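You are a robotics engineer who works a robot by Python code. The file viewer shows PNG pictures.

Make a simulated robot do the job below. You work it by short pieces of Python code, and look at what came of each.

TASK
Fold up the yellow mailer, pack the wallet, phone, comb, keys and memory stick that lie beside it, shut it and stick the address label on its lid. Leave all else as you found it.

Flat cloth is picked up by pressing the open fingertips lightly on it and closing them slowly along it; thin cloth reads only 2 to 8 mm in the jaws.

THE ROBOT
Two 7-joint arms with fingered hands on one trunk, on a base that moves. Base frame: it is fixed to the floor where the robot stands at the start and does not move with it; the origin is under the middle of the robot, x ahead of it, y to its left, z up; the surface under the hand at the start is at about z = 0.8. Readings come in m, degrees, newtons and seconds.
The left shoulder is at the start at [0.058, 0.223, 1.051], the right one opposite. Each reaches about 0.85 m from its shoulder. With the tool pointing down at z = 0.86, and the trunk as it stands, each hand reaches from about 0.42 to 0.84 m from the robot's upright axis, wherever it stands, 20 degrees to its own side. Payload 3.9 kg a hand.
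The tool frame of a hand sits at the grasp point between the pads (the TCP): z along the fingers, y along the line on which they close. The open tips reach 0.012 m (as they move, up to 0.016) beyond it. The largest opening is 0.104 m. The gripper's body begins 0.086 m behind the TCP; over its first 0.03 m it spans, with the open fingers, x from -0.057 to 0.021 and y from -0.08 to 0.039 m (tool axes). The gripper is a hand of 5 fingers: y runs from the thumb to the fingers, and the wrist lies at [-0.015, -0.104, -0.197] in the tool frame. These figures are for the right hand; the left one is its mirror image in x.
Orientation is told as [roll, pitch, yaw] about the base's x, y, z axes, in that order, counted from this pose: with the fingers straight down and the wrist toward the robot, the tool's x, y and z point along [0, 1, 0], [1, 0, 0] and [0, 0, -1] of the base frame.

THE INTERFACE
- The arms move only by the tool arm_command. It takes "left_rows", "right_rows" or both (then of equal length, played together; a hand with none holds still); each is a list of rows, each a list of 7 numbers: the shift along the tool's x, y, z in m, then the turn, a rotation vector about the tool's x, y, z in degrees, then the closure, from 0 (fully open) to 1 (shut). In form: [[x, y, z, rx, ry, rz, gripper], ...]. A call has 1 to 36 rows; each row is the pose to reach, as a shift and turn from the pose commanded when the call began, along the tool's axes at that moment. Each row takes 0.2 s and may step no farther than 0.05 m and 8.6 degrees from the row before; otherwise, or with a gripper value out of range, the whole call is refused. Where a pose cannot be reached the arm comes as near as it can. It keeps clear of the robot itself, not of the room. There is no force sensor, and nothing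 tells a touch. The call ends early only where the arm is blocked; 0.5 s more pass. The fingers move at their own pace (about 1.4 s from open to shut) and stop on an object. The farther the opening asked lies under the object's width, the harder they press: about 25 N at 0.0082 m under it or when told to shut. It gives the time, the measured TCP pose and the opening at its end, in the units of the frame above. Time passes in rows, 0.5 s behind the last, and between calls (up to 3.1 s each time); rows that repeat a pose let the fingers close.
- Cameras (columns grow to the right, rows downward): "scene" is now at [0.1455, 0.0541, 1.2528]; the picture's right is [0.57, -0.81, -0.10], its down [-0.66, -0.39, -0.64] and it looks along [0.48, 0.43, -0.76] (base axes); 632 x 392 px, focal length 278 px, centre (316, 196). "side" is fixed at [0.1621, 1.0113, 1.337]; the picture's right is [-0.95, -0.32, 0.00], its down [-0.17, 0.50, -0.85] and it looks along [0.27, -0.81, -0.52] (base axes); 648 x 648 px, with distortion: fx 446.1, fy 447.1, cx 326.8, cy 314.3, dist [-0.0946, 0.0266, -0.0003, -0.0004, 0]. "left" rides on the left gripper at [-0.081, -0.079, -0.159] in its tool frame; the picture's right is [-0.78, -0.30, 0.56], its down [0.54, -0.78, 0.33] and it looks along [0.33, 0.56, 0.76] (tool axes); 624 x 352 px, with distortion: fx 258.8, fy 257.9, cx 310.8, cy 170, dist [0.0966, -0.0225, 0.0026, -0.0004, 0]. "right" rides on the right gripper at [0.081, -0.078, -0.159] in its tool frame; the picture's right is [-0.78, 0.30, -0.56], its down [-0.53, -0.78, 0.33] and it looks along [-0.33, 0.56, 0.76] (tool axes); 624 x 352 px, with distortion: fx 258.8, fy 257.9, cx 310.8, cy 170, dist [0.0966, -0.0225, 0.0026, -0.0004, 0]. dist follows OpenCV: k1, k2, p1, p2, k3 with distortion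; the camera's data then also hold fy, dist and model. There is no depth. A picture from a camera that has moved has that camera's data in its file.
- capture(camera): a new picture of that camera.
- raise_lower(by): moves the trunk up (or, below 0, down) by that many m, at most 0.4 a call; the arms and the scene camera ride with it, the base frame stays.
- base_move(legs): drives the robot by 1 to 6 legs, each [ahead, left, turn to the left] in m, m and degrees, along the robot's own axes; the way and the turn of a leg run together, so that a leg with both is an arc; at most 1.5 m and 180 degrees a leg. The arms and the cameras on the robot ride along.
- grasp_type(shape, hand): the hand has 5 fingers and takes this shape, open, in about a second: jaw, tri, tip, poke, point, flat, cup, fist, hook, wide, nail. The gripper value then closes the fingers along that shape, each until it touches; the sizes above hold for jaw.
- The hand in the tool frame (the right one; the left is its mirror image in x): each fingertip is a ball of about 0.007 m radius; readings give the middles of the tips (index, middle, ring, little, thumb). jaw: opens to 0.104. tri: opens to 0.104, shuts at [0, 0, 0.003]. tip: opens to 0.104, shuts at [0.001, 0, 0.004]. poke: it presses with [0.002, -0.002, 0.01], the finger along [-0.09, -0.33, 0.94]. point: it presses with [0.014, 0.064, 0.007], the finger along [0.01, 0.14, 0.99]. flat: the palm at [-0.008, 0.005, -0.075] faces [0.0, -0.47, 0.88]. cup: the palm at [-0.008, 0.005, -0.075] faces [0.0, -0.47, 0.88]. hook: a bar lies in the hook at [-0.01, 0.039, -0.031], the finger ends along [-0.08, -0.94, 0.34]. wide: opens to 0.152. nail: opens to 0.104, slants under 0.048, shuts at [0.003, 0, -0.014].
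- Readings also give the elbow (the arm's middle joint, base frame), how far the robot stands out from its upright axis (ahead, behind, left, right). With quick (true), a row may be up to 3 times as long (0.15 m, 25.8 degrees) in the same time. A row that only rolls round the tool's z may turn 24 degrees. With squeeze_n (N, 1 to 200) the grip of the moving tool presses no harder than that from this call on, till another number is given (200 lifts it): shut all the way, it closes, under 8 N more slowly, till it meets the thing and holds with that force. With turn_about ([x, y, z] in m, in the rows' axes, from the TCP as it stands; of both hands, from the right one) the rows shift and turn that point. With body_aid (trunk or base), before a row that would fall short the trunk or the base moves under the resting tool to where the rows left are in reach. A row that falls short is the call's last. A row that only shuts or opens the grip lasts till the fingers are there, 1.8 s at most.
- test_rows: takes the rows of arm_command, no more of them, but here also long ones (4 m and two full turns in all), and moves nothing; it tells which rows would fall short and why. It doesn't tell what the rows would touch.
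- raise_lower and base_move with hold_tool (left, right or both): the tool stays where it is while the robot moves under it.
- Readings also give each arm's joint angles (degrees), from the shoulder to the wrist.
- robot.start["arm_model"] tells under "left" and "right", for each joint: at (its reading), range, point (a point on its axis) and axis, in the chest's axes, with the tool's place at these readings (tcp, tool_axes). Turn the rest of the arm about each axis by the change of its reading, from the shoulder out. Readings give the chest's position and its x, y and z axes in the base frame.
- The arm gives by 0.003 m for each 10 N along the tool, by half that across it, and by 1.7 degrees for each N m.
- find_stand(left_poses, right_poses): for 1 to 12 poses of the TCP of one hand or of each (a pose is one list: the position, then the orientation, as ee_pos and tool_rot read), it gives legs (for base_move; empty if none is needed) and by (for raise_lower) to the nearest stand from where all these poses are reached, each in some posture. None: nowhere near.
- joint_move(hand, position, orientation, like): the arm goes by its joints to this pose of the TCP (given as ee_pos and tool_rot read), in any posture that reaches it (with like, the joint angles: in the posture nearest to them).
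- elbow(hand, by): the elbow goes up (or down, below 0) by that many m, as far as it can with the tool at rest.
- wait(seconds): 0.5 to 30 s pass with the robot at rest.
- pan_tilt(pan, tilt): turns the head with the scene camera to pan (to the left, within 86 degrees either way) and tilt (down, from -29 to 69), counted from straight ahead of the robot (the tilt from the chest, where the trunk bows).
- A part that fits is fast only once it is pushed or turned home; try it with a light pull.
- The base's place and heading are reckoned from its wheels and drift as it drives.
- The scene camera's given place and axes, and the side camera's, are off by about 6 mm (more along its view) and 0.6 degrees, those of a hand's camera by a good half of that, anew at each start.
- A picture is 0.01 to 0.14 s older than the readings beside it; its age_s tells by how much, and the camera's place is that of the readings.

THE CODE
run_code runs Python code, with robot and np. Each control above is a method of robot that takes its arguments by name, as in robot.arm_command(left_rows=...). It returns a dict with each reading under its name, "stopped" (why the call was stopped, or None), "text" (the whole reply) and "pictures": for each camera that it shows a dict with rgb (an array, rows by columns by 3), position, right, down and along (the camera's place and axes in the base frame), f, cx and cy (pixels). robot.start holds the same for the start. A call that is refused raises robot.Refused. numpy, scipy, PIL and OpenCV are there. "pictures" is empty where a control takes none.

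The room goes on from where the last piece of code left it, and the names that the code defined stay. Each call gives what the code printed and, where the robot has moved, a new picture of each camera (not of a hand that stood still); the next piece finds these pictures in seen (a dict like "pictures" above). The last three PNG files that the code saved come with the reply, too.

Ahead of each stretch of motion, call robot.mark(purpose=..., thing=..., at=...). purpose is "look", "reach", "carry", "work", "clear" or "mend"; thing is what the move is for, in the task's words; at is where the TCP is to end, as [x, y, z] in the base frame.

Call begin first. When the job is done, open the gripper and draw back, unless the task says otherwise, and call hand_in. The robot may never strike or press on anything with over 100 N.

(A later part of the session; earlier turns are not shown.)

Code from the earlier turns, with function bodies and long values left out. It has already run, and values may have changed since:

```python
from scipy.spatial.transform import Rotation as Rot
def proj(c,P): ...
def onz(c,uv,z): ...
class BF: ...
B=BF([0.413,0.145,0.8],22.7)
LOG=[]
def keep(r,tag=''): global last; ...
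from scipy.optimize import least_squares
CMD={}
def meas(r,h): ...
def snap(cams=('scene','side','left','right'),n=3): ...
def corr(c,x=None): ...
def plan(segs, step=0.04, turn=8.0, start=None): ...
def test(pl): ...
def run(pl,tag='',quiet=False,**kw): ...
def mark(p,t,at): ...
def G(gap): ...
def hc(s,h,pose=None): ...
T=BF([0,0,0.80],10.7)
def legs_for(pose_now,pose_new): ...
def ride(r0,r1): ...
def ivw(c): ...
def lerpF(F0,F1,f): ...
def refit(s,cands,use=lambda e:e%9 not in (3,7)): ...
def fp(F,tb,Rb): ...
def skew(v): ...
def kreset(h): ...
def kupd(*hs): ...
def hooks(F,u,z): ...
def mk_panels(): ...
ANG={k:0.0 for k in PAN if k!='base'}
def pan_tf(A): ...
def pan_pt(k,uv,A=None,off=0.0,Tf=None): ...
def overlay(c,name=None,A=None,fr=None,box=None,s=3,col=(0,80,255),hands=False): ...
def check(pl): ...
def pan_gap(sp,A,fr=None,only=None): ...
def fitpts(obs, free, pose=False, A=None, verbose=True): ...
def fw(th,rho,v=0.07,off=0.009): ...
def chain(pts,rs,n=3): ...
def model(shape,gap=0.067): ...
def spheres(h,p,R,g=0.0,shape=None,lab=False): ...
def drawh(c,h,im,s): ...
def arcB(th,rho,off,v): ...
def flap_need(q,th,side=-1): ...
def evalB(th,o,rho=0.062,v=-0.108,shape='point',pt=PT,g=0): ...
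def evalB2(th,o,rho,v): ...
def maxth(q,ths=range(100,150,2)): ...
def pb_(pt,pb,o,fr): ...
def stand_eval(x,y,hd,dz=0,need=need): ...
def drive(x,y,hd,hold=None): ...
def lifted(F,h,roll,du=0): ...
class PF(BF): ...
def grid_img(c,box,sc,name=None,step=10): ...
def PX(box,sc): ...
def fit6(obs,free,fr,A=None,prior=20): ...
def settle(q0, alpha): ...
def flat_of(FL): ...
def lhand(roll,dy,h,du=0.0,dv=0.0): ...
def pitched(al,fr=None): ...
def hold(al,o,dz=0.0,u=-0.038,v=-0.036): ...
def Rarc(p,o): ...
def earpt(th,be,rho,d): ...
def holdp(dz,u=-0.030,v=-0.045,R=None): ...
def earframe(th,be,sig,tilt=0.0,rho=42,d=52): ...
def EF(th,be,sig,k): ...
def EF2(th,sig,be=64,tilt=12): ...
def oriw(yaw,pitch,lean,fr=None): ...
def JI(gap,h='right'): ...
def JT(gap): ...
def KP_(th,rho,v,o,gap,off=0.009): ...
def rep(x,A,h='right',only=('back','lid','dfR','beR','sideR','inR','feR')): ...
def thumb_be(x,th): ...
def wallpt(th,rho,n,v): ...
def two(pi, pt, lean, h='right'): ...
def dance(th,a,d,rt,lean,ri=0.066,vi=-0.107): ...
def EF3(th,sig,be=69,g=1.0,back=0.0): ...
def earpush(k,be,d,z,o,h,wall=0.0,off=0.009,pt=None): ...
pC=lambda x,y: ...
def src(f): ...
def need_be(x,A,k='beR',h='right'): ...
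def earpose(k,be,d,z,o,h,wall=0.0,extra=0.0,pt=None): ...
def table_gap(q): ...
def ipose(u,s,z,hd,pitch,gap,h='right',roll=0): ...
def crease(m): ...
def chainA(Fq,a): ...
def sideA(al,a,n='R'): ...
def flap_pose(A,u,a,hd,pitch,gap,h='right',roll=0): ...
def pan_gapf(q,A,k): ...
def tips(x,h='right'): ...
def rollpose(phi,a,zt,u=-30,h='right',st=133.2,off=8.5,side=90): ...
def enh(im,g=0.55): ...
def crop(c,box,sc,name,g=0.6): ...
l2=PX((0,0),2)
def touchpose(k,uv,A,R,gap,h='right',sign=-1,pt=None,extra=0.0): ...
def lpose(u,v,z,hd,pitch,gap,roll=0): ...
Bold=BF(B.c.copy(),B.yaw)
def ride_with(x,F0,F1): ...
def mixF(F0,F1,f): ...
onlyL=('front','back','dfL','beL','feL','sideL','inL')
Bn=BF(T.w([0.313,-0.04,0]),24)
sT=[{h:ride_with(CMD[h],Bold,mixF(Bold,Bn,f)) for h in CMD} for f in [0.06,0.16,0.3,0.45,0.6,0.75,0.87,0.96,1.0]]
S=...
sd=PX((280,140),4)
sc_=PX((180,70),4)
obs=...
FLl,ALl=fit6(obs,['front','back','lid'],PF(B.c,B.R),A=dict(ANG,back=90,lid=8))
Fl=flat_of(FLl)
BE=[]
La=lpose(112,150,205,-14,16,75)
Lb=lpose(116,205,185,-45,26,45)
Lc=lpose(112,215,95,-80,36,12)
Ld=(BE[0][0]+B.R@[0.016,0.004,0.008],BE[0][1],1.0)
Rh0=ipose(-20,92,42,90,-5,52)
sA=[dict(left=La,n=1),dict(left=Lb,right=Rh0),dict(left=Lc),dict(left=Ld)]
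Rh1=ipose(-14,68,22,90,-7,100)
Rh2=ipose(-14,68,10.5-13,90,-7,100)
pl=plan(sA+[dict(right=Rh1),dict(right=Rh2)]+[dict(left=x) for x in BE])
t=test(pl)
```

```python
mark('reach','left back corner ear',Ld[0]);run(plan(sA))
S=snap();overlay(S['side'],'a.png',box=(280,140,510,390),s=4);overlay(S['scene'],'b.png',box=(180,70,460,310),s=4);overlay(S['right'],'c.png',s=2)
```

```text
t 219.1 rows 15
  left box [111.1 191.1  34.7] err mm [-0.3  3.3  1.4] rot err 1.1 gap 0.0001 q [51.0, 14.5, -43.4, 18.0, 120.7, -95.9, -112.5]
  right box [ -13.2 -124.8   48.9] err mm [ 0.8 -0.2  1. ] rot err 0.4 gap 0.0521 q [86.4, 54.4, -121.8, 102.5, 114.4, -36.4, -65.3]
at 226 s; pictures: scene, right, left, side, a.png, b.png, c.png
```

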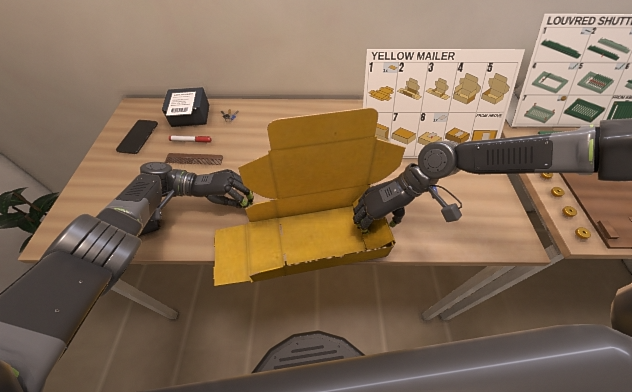

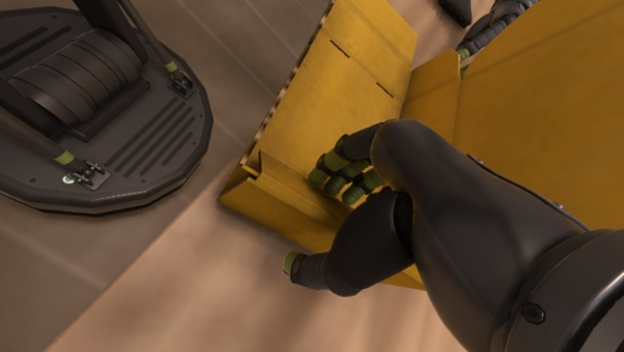

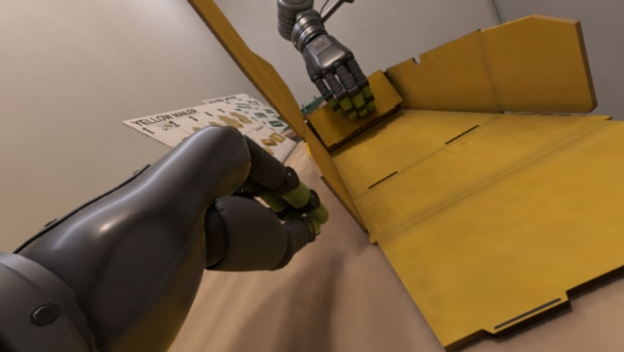

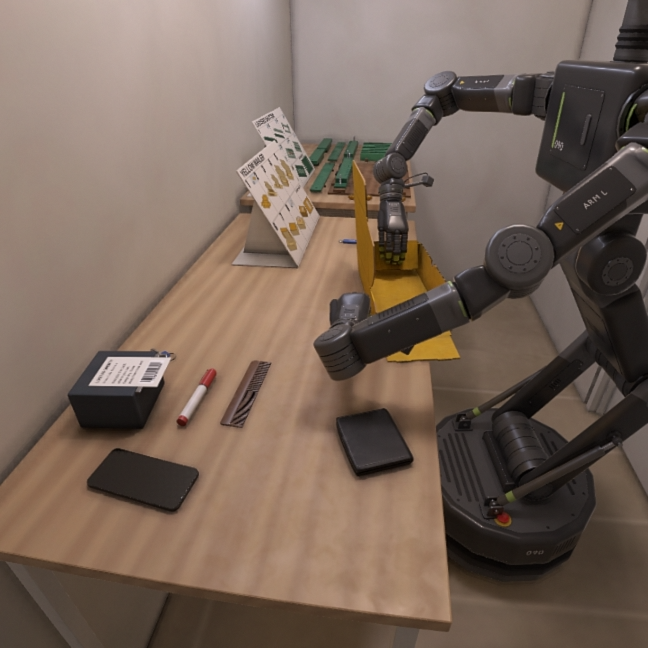

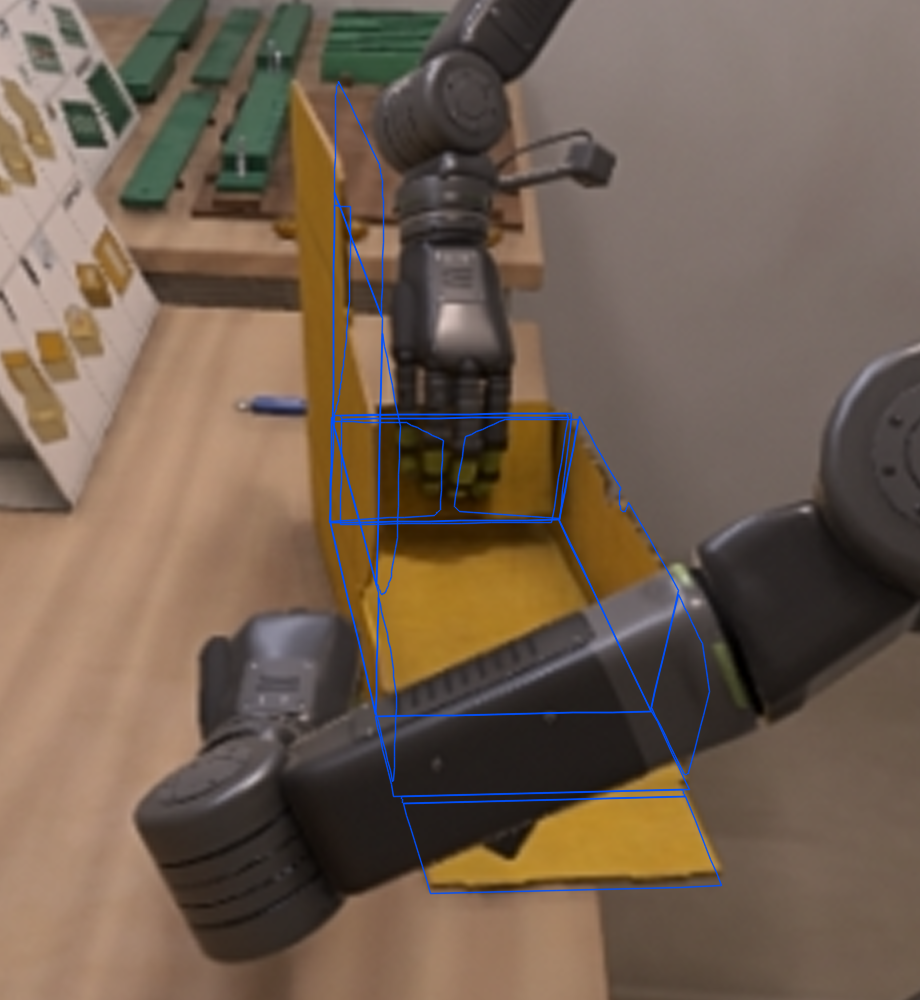

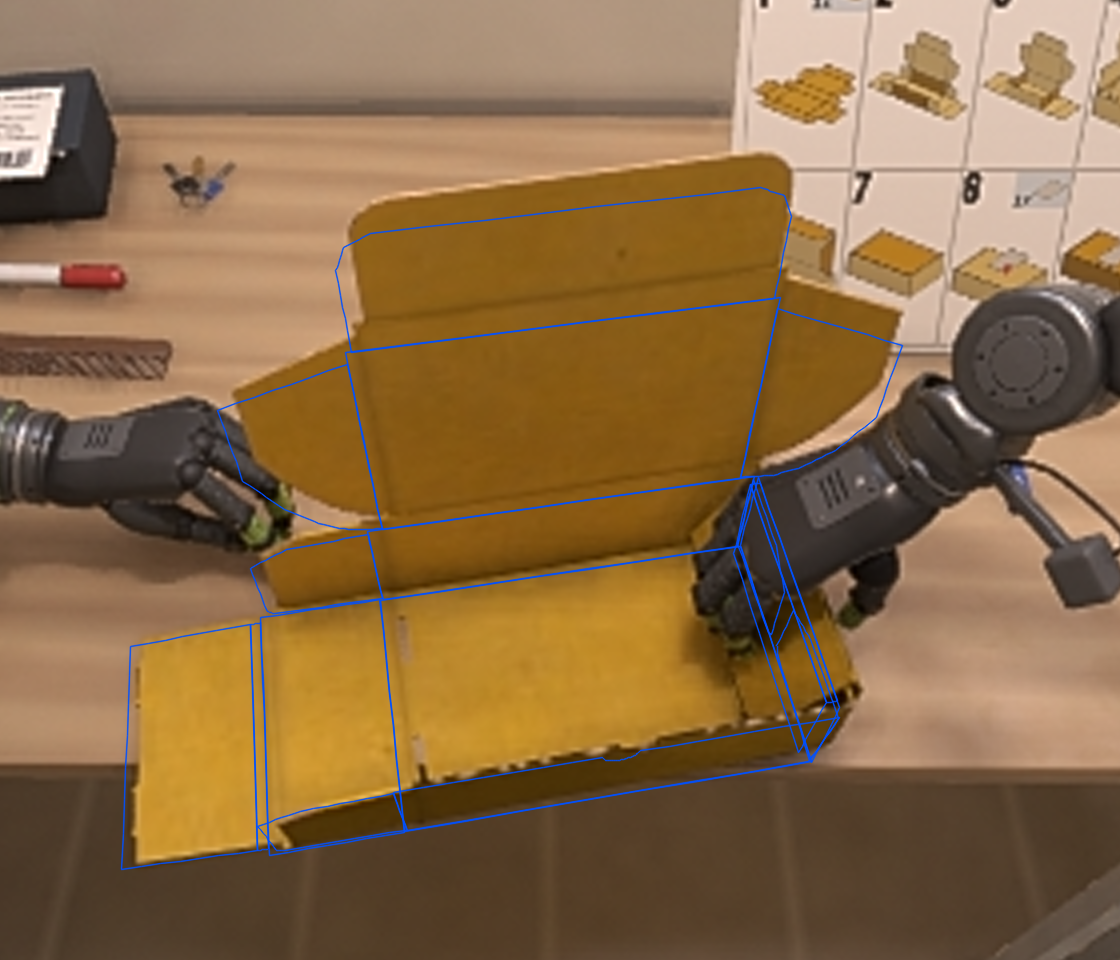

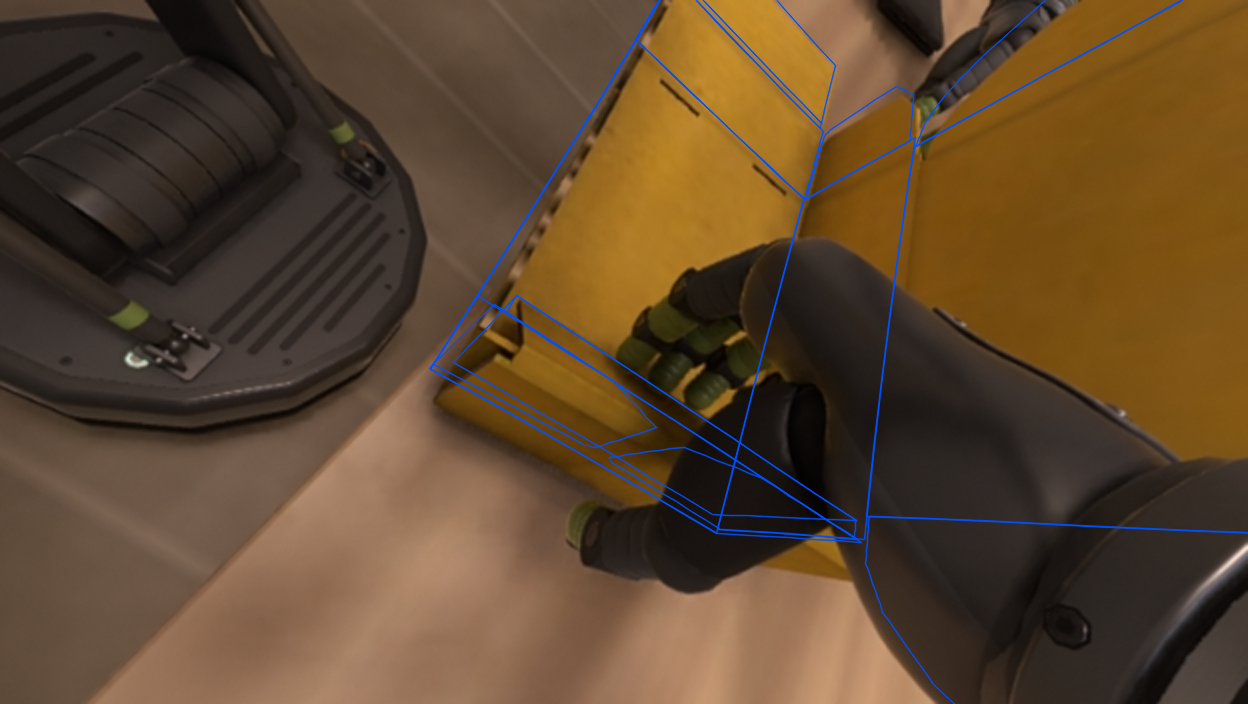

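```python
S=snap(n=8)
crop(S['left'],(440,250,624,352),7,'a.png',0.7);crop(S['left'],(280,40,500,200),6,'b.png',0.7)
print(len(LOG),type(LOG[-1]));print([(i,l.get('t'),list(l.get('pictures',{}).keys())) if isinstance(l,dict) else (i,[type(z) for z in l]) for i,l in list(enumerate(LOG))[-5:]])
print(last['t'])
```

```text
81 <class 'tuple'>
[(76, [<class 'str'>, <class 'dict'>]), (77, [<class 'str'>, <class 'dict'>]), (78, [<class 'str'>, <class 'dict'>]), (79, [<class 'str'>, <class 'dict'>]), (80, [<class 'str'>, <class 'dict'>])]
219.1
at 245 s; pictures: a.png, b.png
```

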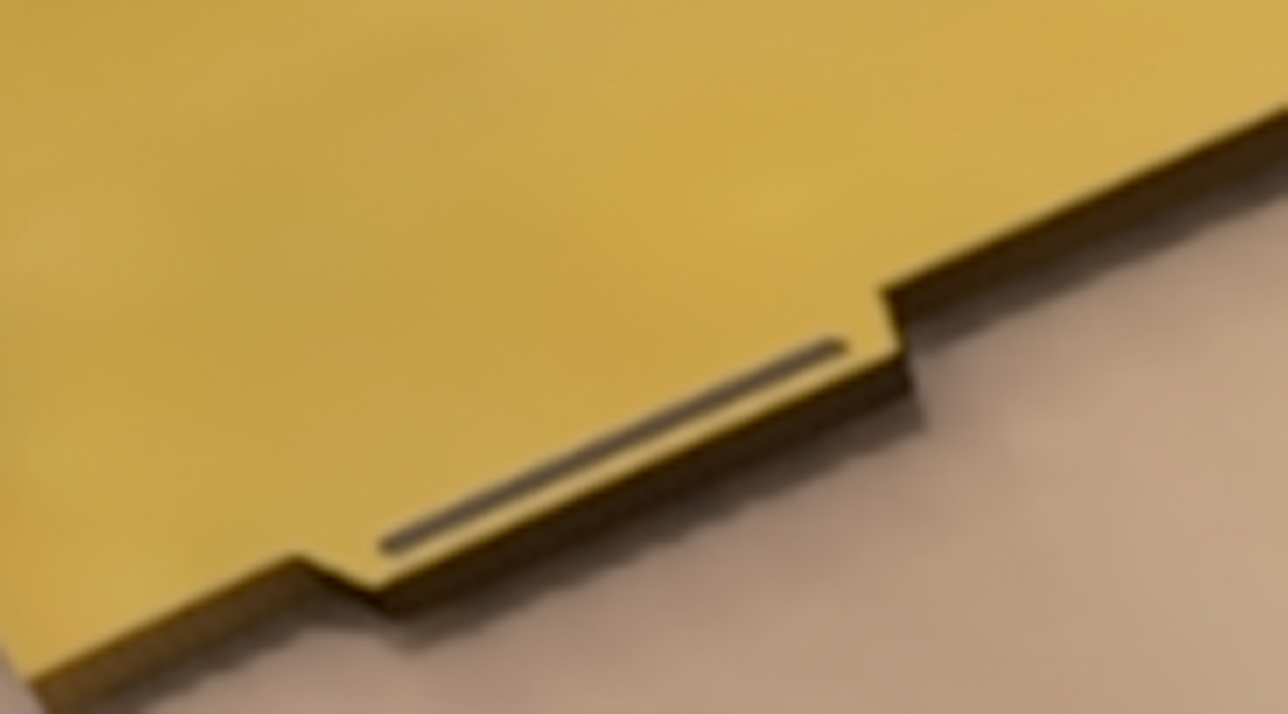

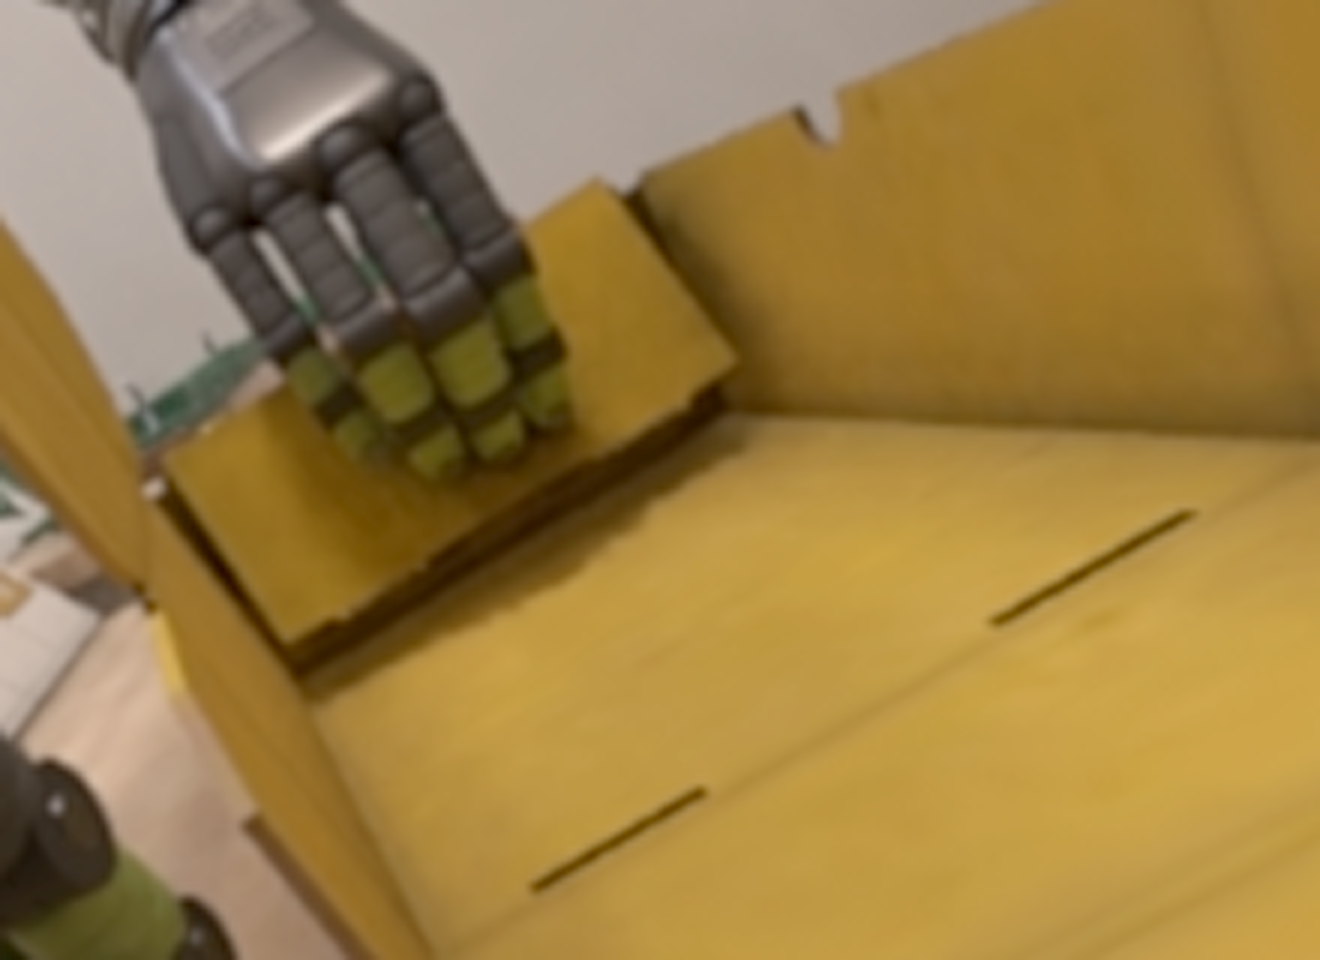

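```python
crop(S['right'],(205,125,325,225),10,'a.png',0.7);crop(S['scene'],(345,215,405,270),16,'b.png',0.7);crop(S['left'],(290,55,420,170),9,'c.png',0.6)
```

```text
at 245 s; pictures: a.png, b.png, c.png
```

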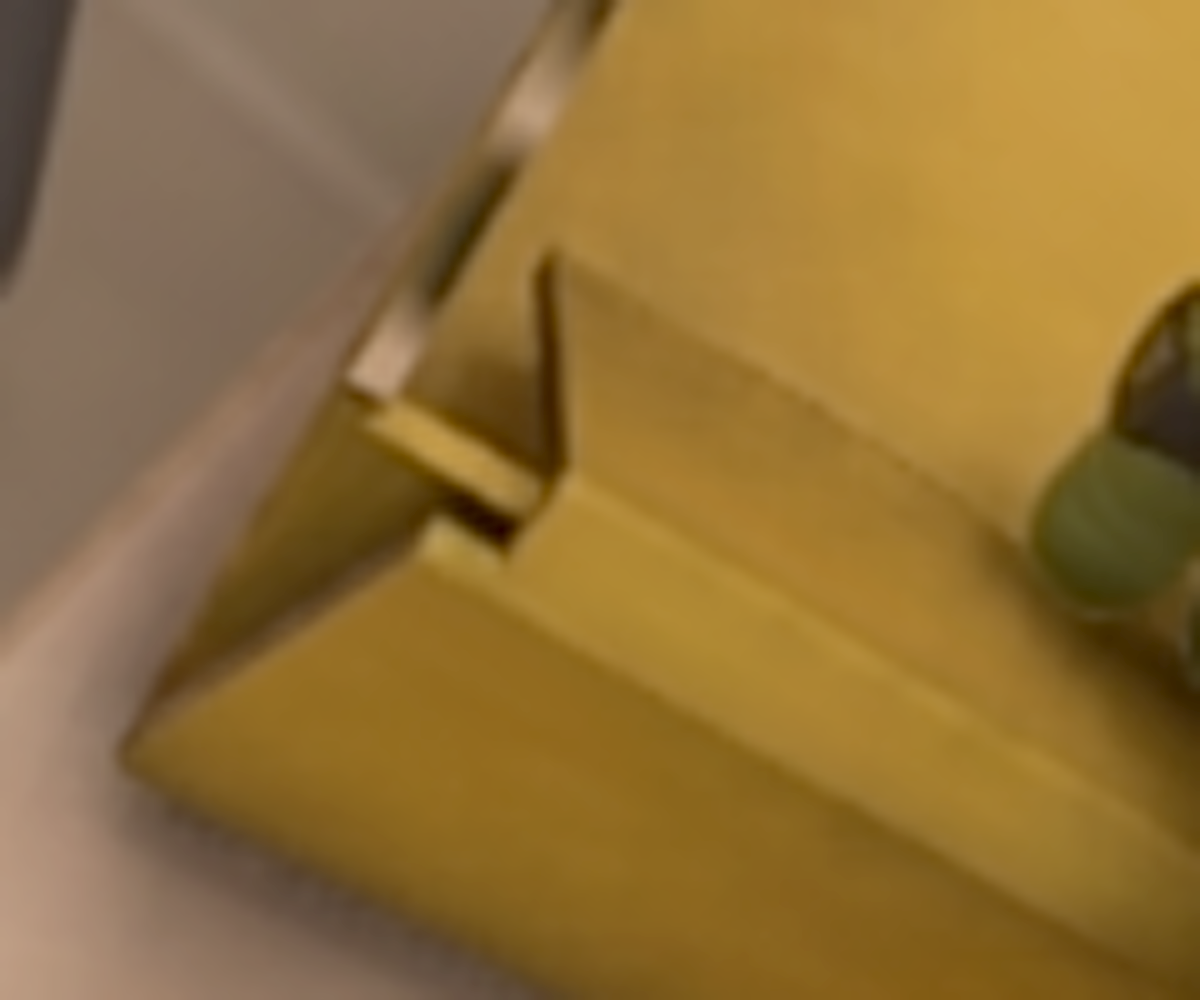

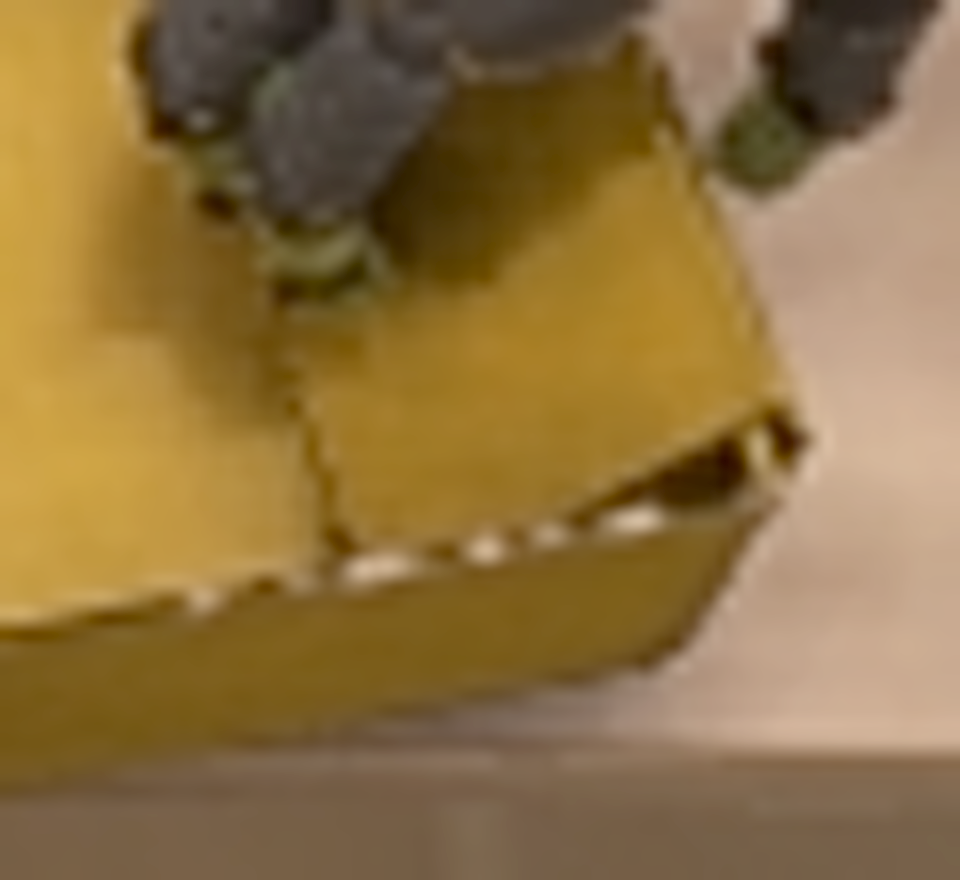

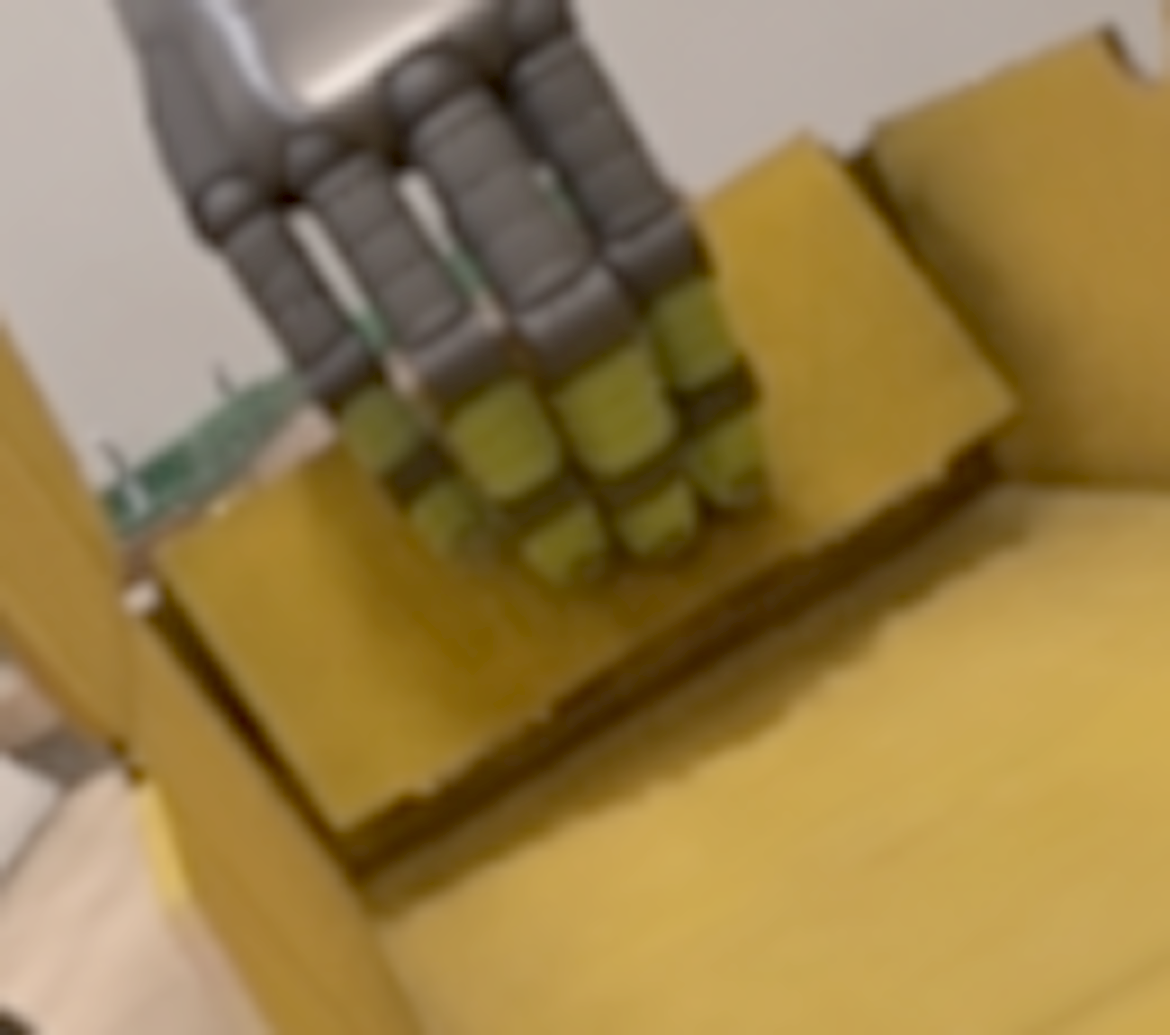

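```python
def fit7(obs,free,fr,A=None,prior=30,flat=False,quiet=False):
    A=dict(A or ANG);obs=[o if len(o)==5 else (*o,0.0) for o in obs];cs={id(o[0]):corr(o[0]) for o in obs};a0=np.array([A[k] for k in free])
    def mk(x): return PF(fr.c+x[:3]/1000,Rot.from_rotvec(np.radians(x[3:6])).as_matrix()@fr.R),dict(A,**dict(zip(free,x[6:])))
    def res(x):
        f,a=mk(x);Tf=pan_tf(a)
        r=np.r_[np.nan_to_num(np.concatenate([proj(cs[id(c)],f.w(pan_pt(k,uv,Tf=Tf,off=o)))[0]-px for c,k,uv,px,o in obs]),nan=100),(x[6:]-a0)/prior]
        return np.r_[r,x[2]*2,x[3:5]*6] if flat else r
    z=least_squares(res,np.r_[np.zeros(6),a0],loss='soft_l1');f,a=mk(z.x)
    sg=np.sqrt(np.diag(np.linalg.pinv(z.jac.T@z.jac)))
    if not quiet: print('T',T.b(f.c)*1000,'rpy',np.round(Rot.from_matrix(f.R).as_euler('xyz',degrees=True),1),{k:'%.1f±%.1f'%(a[k],s) for k,s in zip(free,sg[6:])},'res',np.round(np.abs(z.fun[:2*len(obs)]).reshape(-1,2).max(1),1))
    return f,a
r10=PX((205,125),10);l9=PX((290,55),9);s16=PX((345,215),16);Rr_,Ll_,Sc_,Sd_=S['right'],S['left'],S['scene'],S['side']
obs=[(Rr_,'sideR',(-79.5,-124),r10(118,755),-1),(Rr_,'sideR',(-79.5,-202.5),r10(432,535),0),(Rr_,'stripR',(-75.5,-202.5),r10(505,575),-1),(Rr_,'stripR',(-75.5,-209),r10(568,478),-1),(Rr_,'inR',(-72.7,-286),r10(560,250),-1),(Rr_,'front',(-156,-122.5),r10(375,385)),
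(Ll_,'inR',(75.5,-209),l9(155,555),-1),(Ll_,'inR',(-75.5,-209),l9(805,135),-1),(Ll_,'inR',(72.7,-286),l9(338,832),-1),(Ll_,'inR',(-72.7,-286),l9(1018,408),-1),
(Sc_,'sideR',(-79.5,-124),s16(655,665),-1),(Sc_,'inR',(-75.5,-209),s16(770,405),-1),(Sc_,'sideR',(-79.5,-202.5),s16(805,440)),(Sc_,'inL',(-72.7,286),sc_(136,863),1),(Sd_,'inL',(72.7,286),sd(427,885)),(Sd_,'inL',(-72.7,286),sd(718,873)),
(Ll_,'inL',(72.7,286),(444,347),1),(Ll_,'sideL',(79.5,202.5),(372,243),1),(Sc_,'lid',(309,113),sc_(355,325)),(Sc_,'lid',(309,-113),sc_(787,262)),(Sc_,'back',(157,122),sc_(380,518))]
FLm,ALm=fit7(obs,['front','back','lid','sideR','stripR','inR'],PF(B.c,B.R),A=dict(ANG,back=83,sideR=87,stripR=70,inR=70))
Fm=flat_of(FLm);print(T.b(Fm.c),Fm.yaw,Fm.b(meas(last,'right')[0])*1000)
overlay(S['right'],'a.png',A=ALm,fr=FLm,box=(205,125,325,225),s=10);overlay(S['left'],'c.png',A=ALm,fr=FLm,s=2)
```

```text
T [324.1763 -45.4506   4.8932] rpy [-0.2 -0.2 22.2] {'front': '85.0±0.5', 'back': '85.7±2.3', 'lid': '-1.2±3.6', 'sideR': '86.7±0.5', 'stripR': '71.6±12.3', 'inR': '76.1±12.4'} res [0.4 0.3 0.3 0.6 1.3 0.8 1.  0.8 0.6 0.9 1.  0.5 0.6 0.4 2.2 1.6 2.2 2.8 0.1 1.  0.6]
[ 0.3242 -0.0455  0.    ] 22.151478378056044 [ -20.2119 -115.2103   48.9   ]
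at 245 s; pictures: a.png, c.png
```

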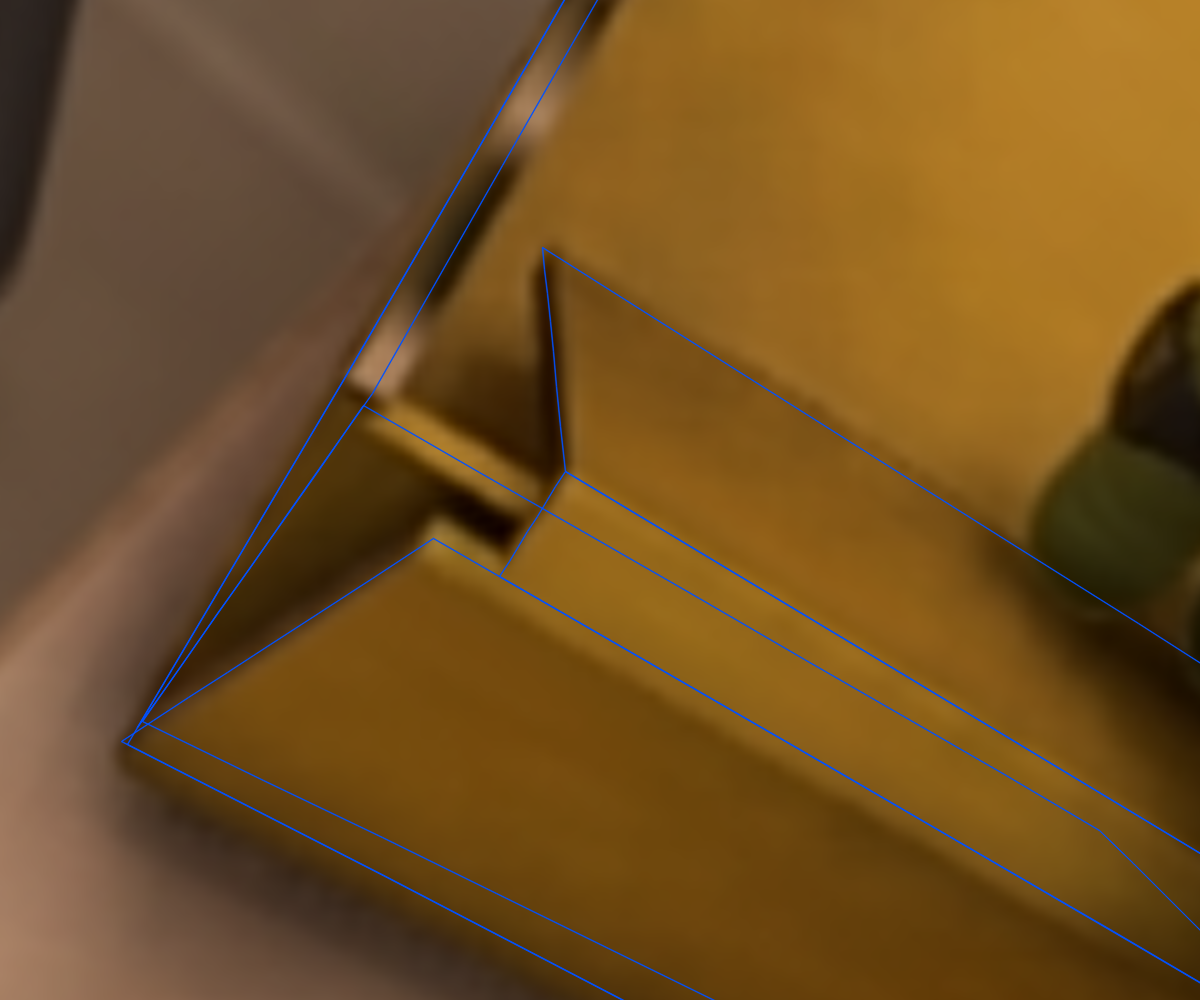

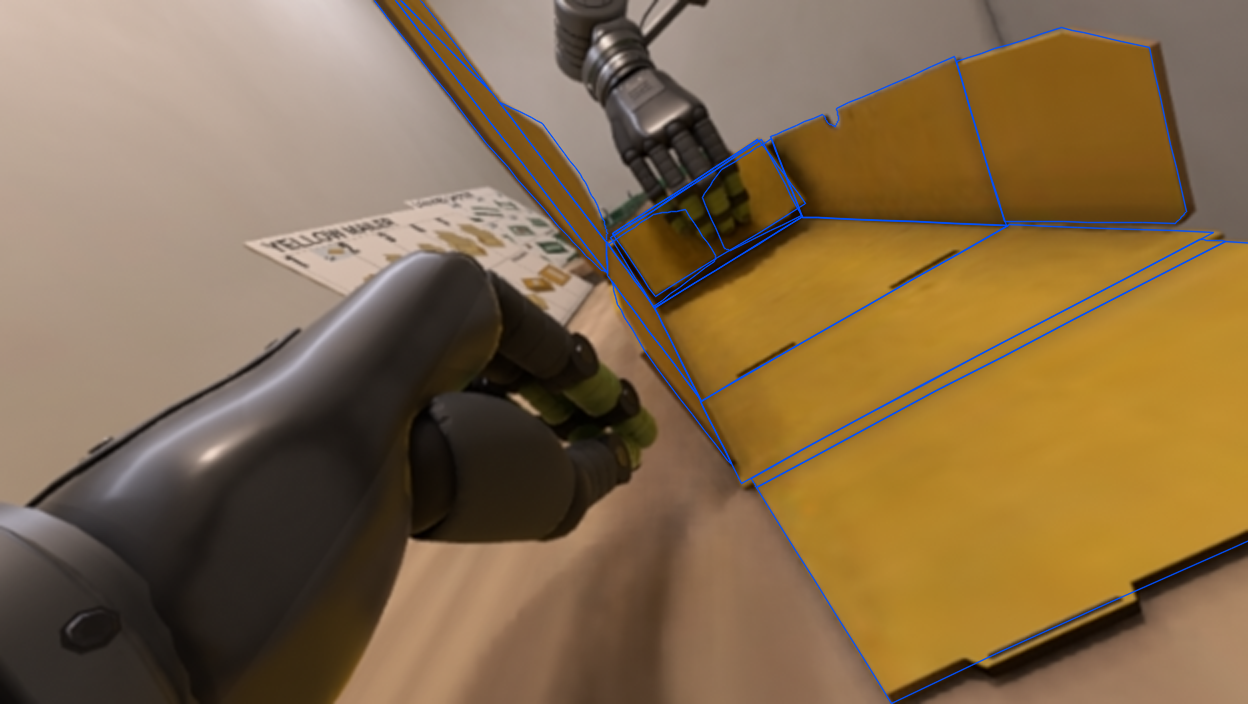

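```python
B.set(Fm.c,Fm.yaw);ANG.update(front=85,back=85,lid=-1)
P1,A1=rollpose(153,60,31,u=-22,st=135.5,side=87.5);P2,A2=rollpose(166,63,23,u=-22,st=134,side=89);P3,A3=rollpose(181,64,18,u=-22,st=133,side=90)
for x,A in ((P1,A1),(P2,A2),(P3,A3)): print(*tips(x),'gap %.0f'%(104*(1-x[2])),rep(x,A,only=('sideR','stripR','inR','front','dfR','lid','base')))
P4=(P3[0],P3[1],1.0)
pl=plan([dict(right=P1,n=3),dict(right=P2,n=2),dict(right=P3,n=3),dict(right=P4,n=2)]);t=test(pl)
if 'short' not in t['text']:
    mark('mend','right inner side flap',P3[0]);run(pl,squeeze_n=200);print(last['right_fingertips'])
    S=snap(n=4);crop(S['left'],(290,55,420,170),9,'c.png',0.6);crop(S['right'],(205,125,365,255),7,'a.png',0.7)
```

```text
[-22. -84.  33.] [ -16. -136.   31.] gap 36 low 23 thumb | base 23fi front 51in lid 47fi dfR 43fl sideR 1th stripR 7th inR 0fi
[-22. -94.  21.] [ -16. -134.   23.] gap 25 low 13 fing | base 12fi front 50in lid 47fi dfR 43wr sideR 1th stripR 5th inR 0fi
[ -22. -110.   15.] [ -16. -133.   18.] gap 8 low 7 fing | base 5fi front 50in lid 48fi dfR 44wr sideR 0th stripR 5th inR 0fi
TEST 10 every row is in reach
right fingertips at the last pose, as now bent (base frame): [[0.34, -0.075, 0.813], [0.356, -0.069, 0.814], [0.37, -0.061, 0.818], [0.383, -0.053, 0.83], [0.371, -0.135, 0.82]]
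t 249.7 rows 10
  left box [108.8 197.4  34.3] err mm [-1.3  2.4  1. ] rot err 1.0 gap 0.0001 q [50.6, 14.7, -43.4, 18.7, 120.8, -95.7, -112.2]
  right box [ -14.3 -120.8   20.1] err mm [1.8 0.1 1.1] rot err 0.4 gap 0.0154 q [80.9, 53.3, -119.6, 97.9, 115.6, -35.2, -71.5]
[[0.0061, 0.0133, 0.0032], [-0.0116, 0.0128, 0.0037], [-0.027, 0.0174, -0.0013], [-0.0431, 0.013, -0.0121], [0.0001, -0.0071, -0.0002]]
at 259 s; pictures: scene, right, side, c.png, a.png
```

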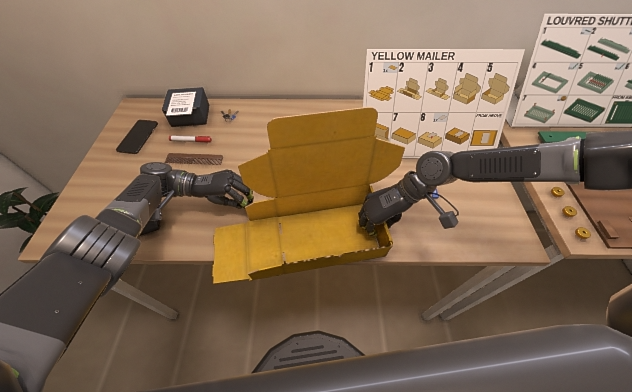

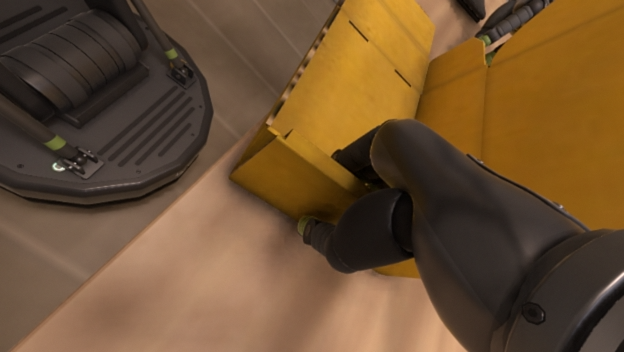

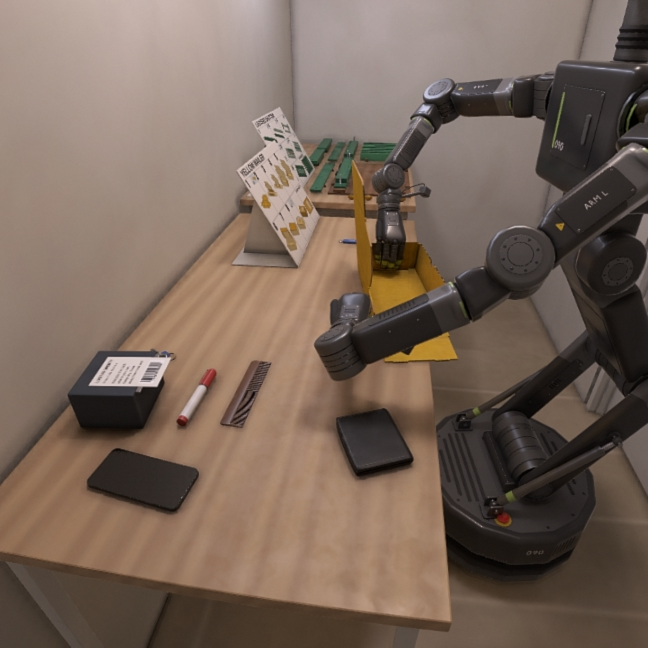

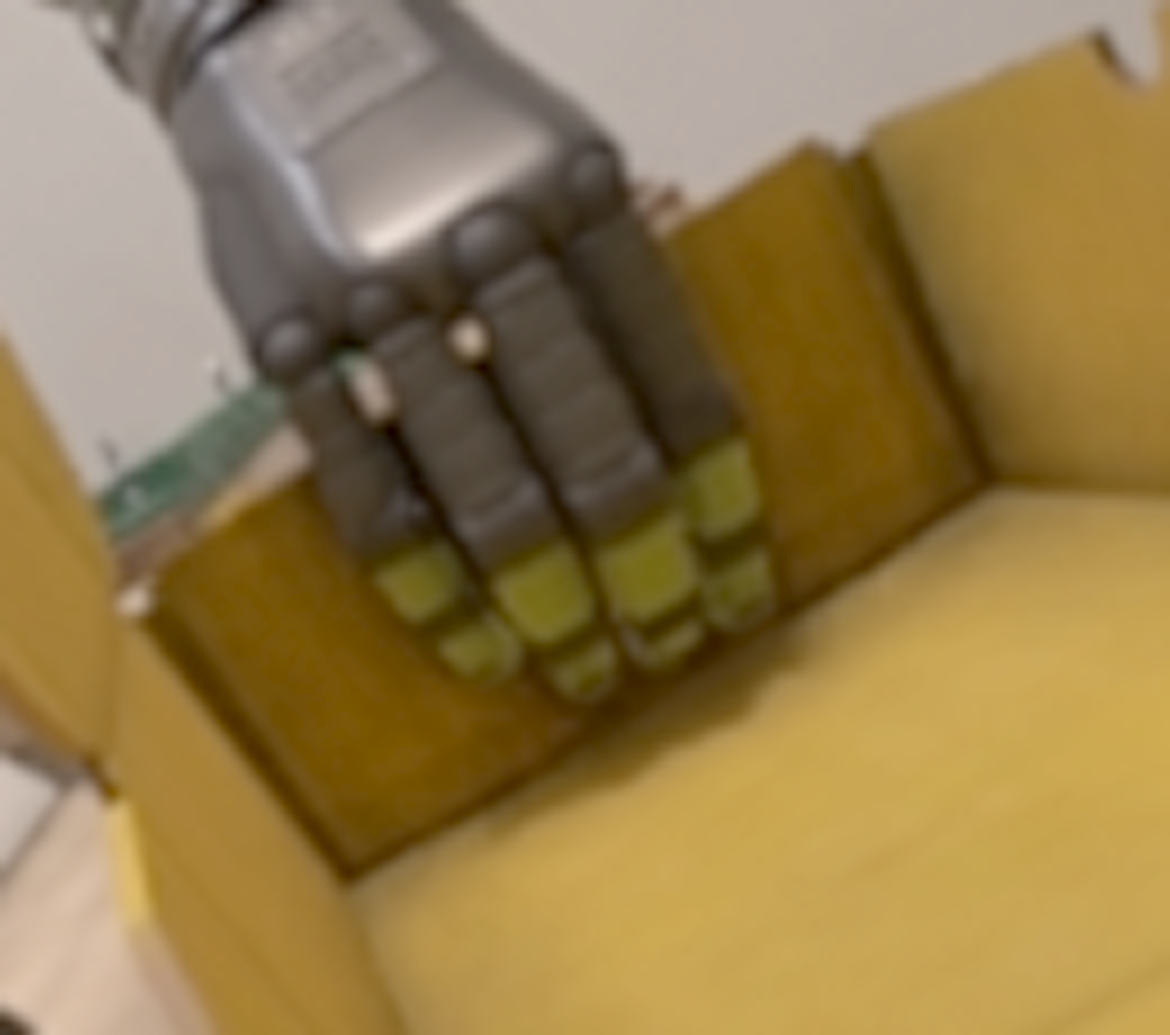

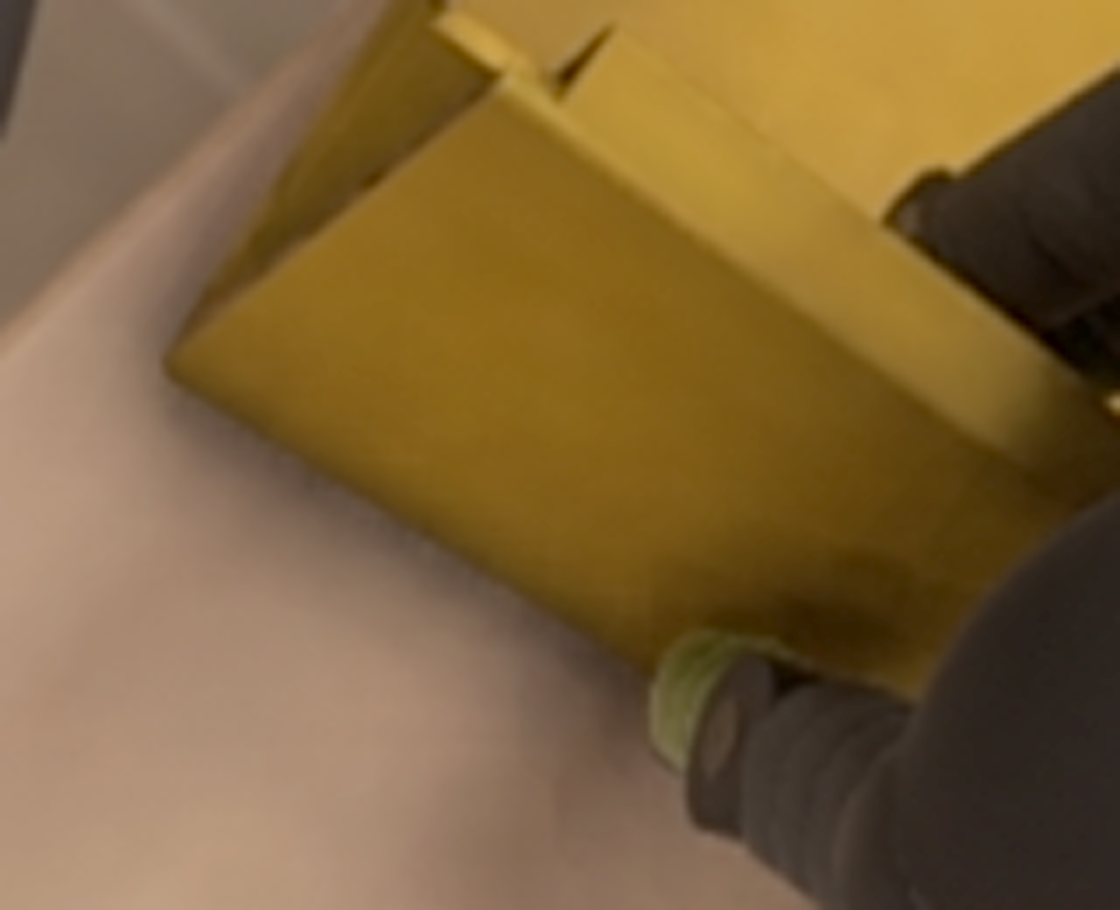

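```python
r=robot.capture(camera='left');print({k:v for k,v in r.items() if k not in('pictures','text')})
l9=PX((290,55),9)
cl=corr(S['left'])
for p in [(350,880),(985,478)]: print([np.round(B.b(onz(cl,l9(*p),0.8005+z))*1000,1) for z in (0.002,0.005)])
crop(S['side'],(360,235,440,300),14,'a.png',0.6);crop(S['scene'],(345,205,405,270),14,'b.png',0.7)
```

```text
{'stopped': None, 'taken': ''}
[array([[  76.9, -139.7,    2. ]]), array([[  76.7, -125.5,    5. ]])]
[array([[ -82.4, -146.1,    2. ]]), array([[ -78.1, -131.7,    5. ]])]
at 261 s; pictures: a.png, b.png
```

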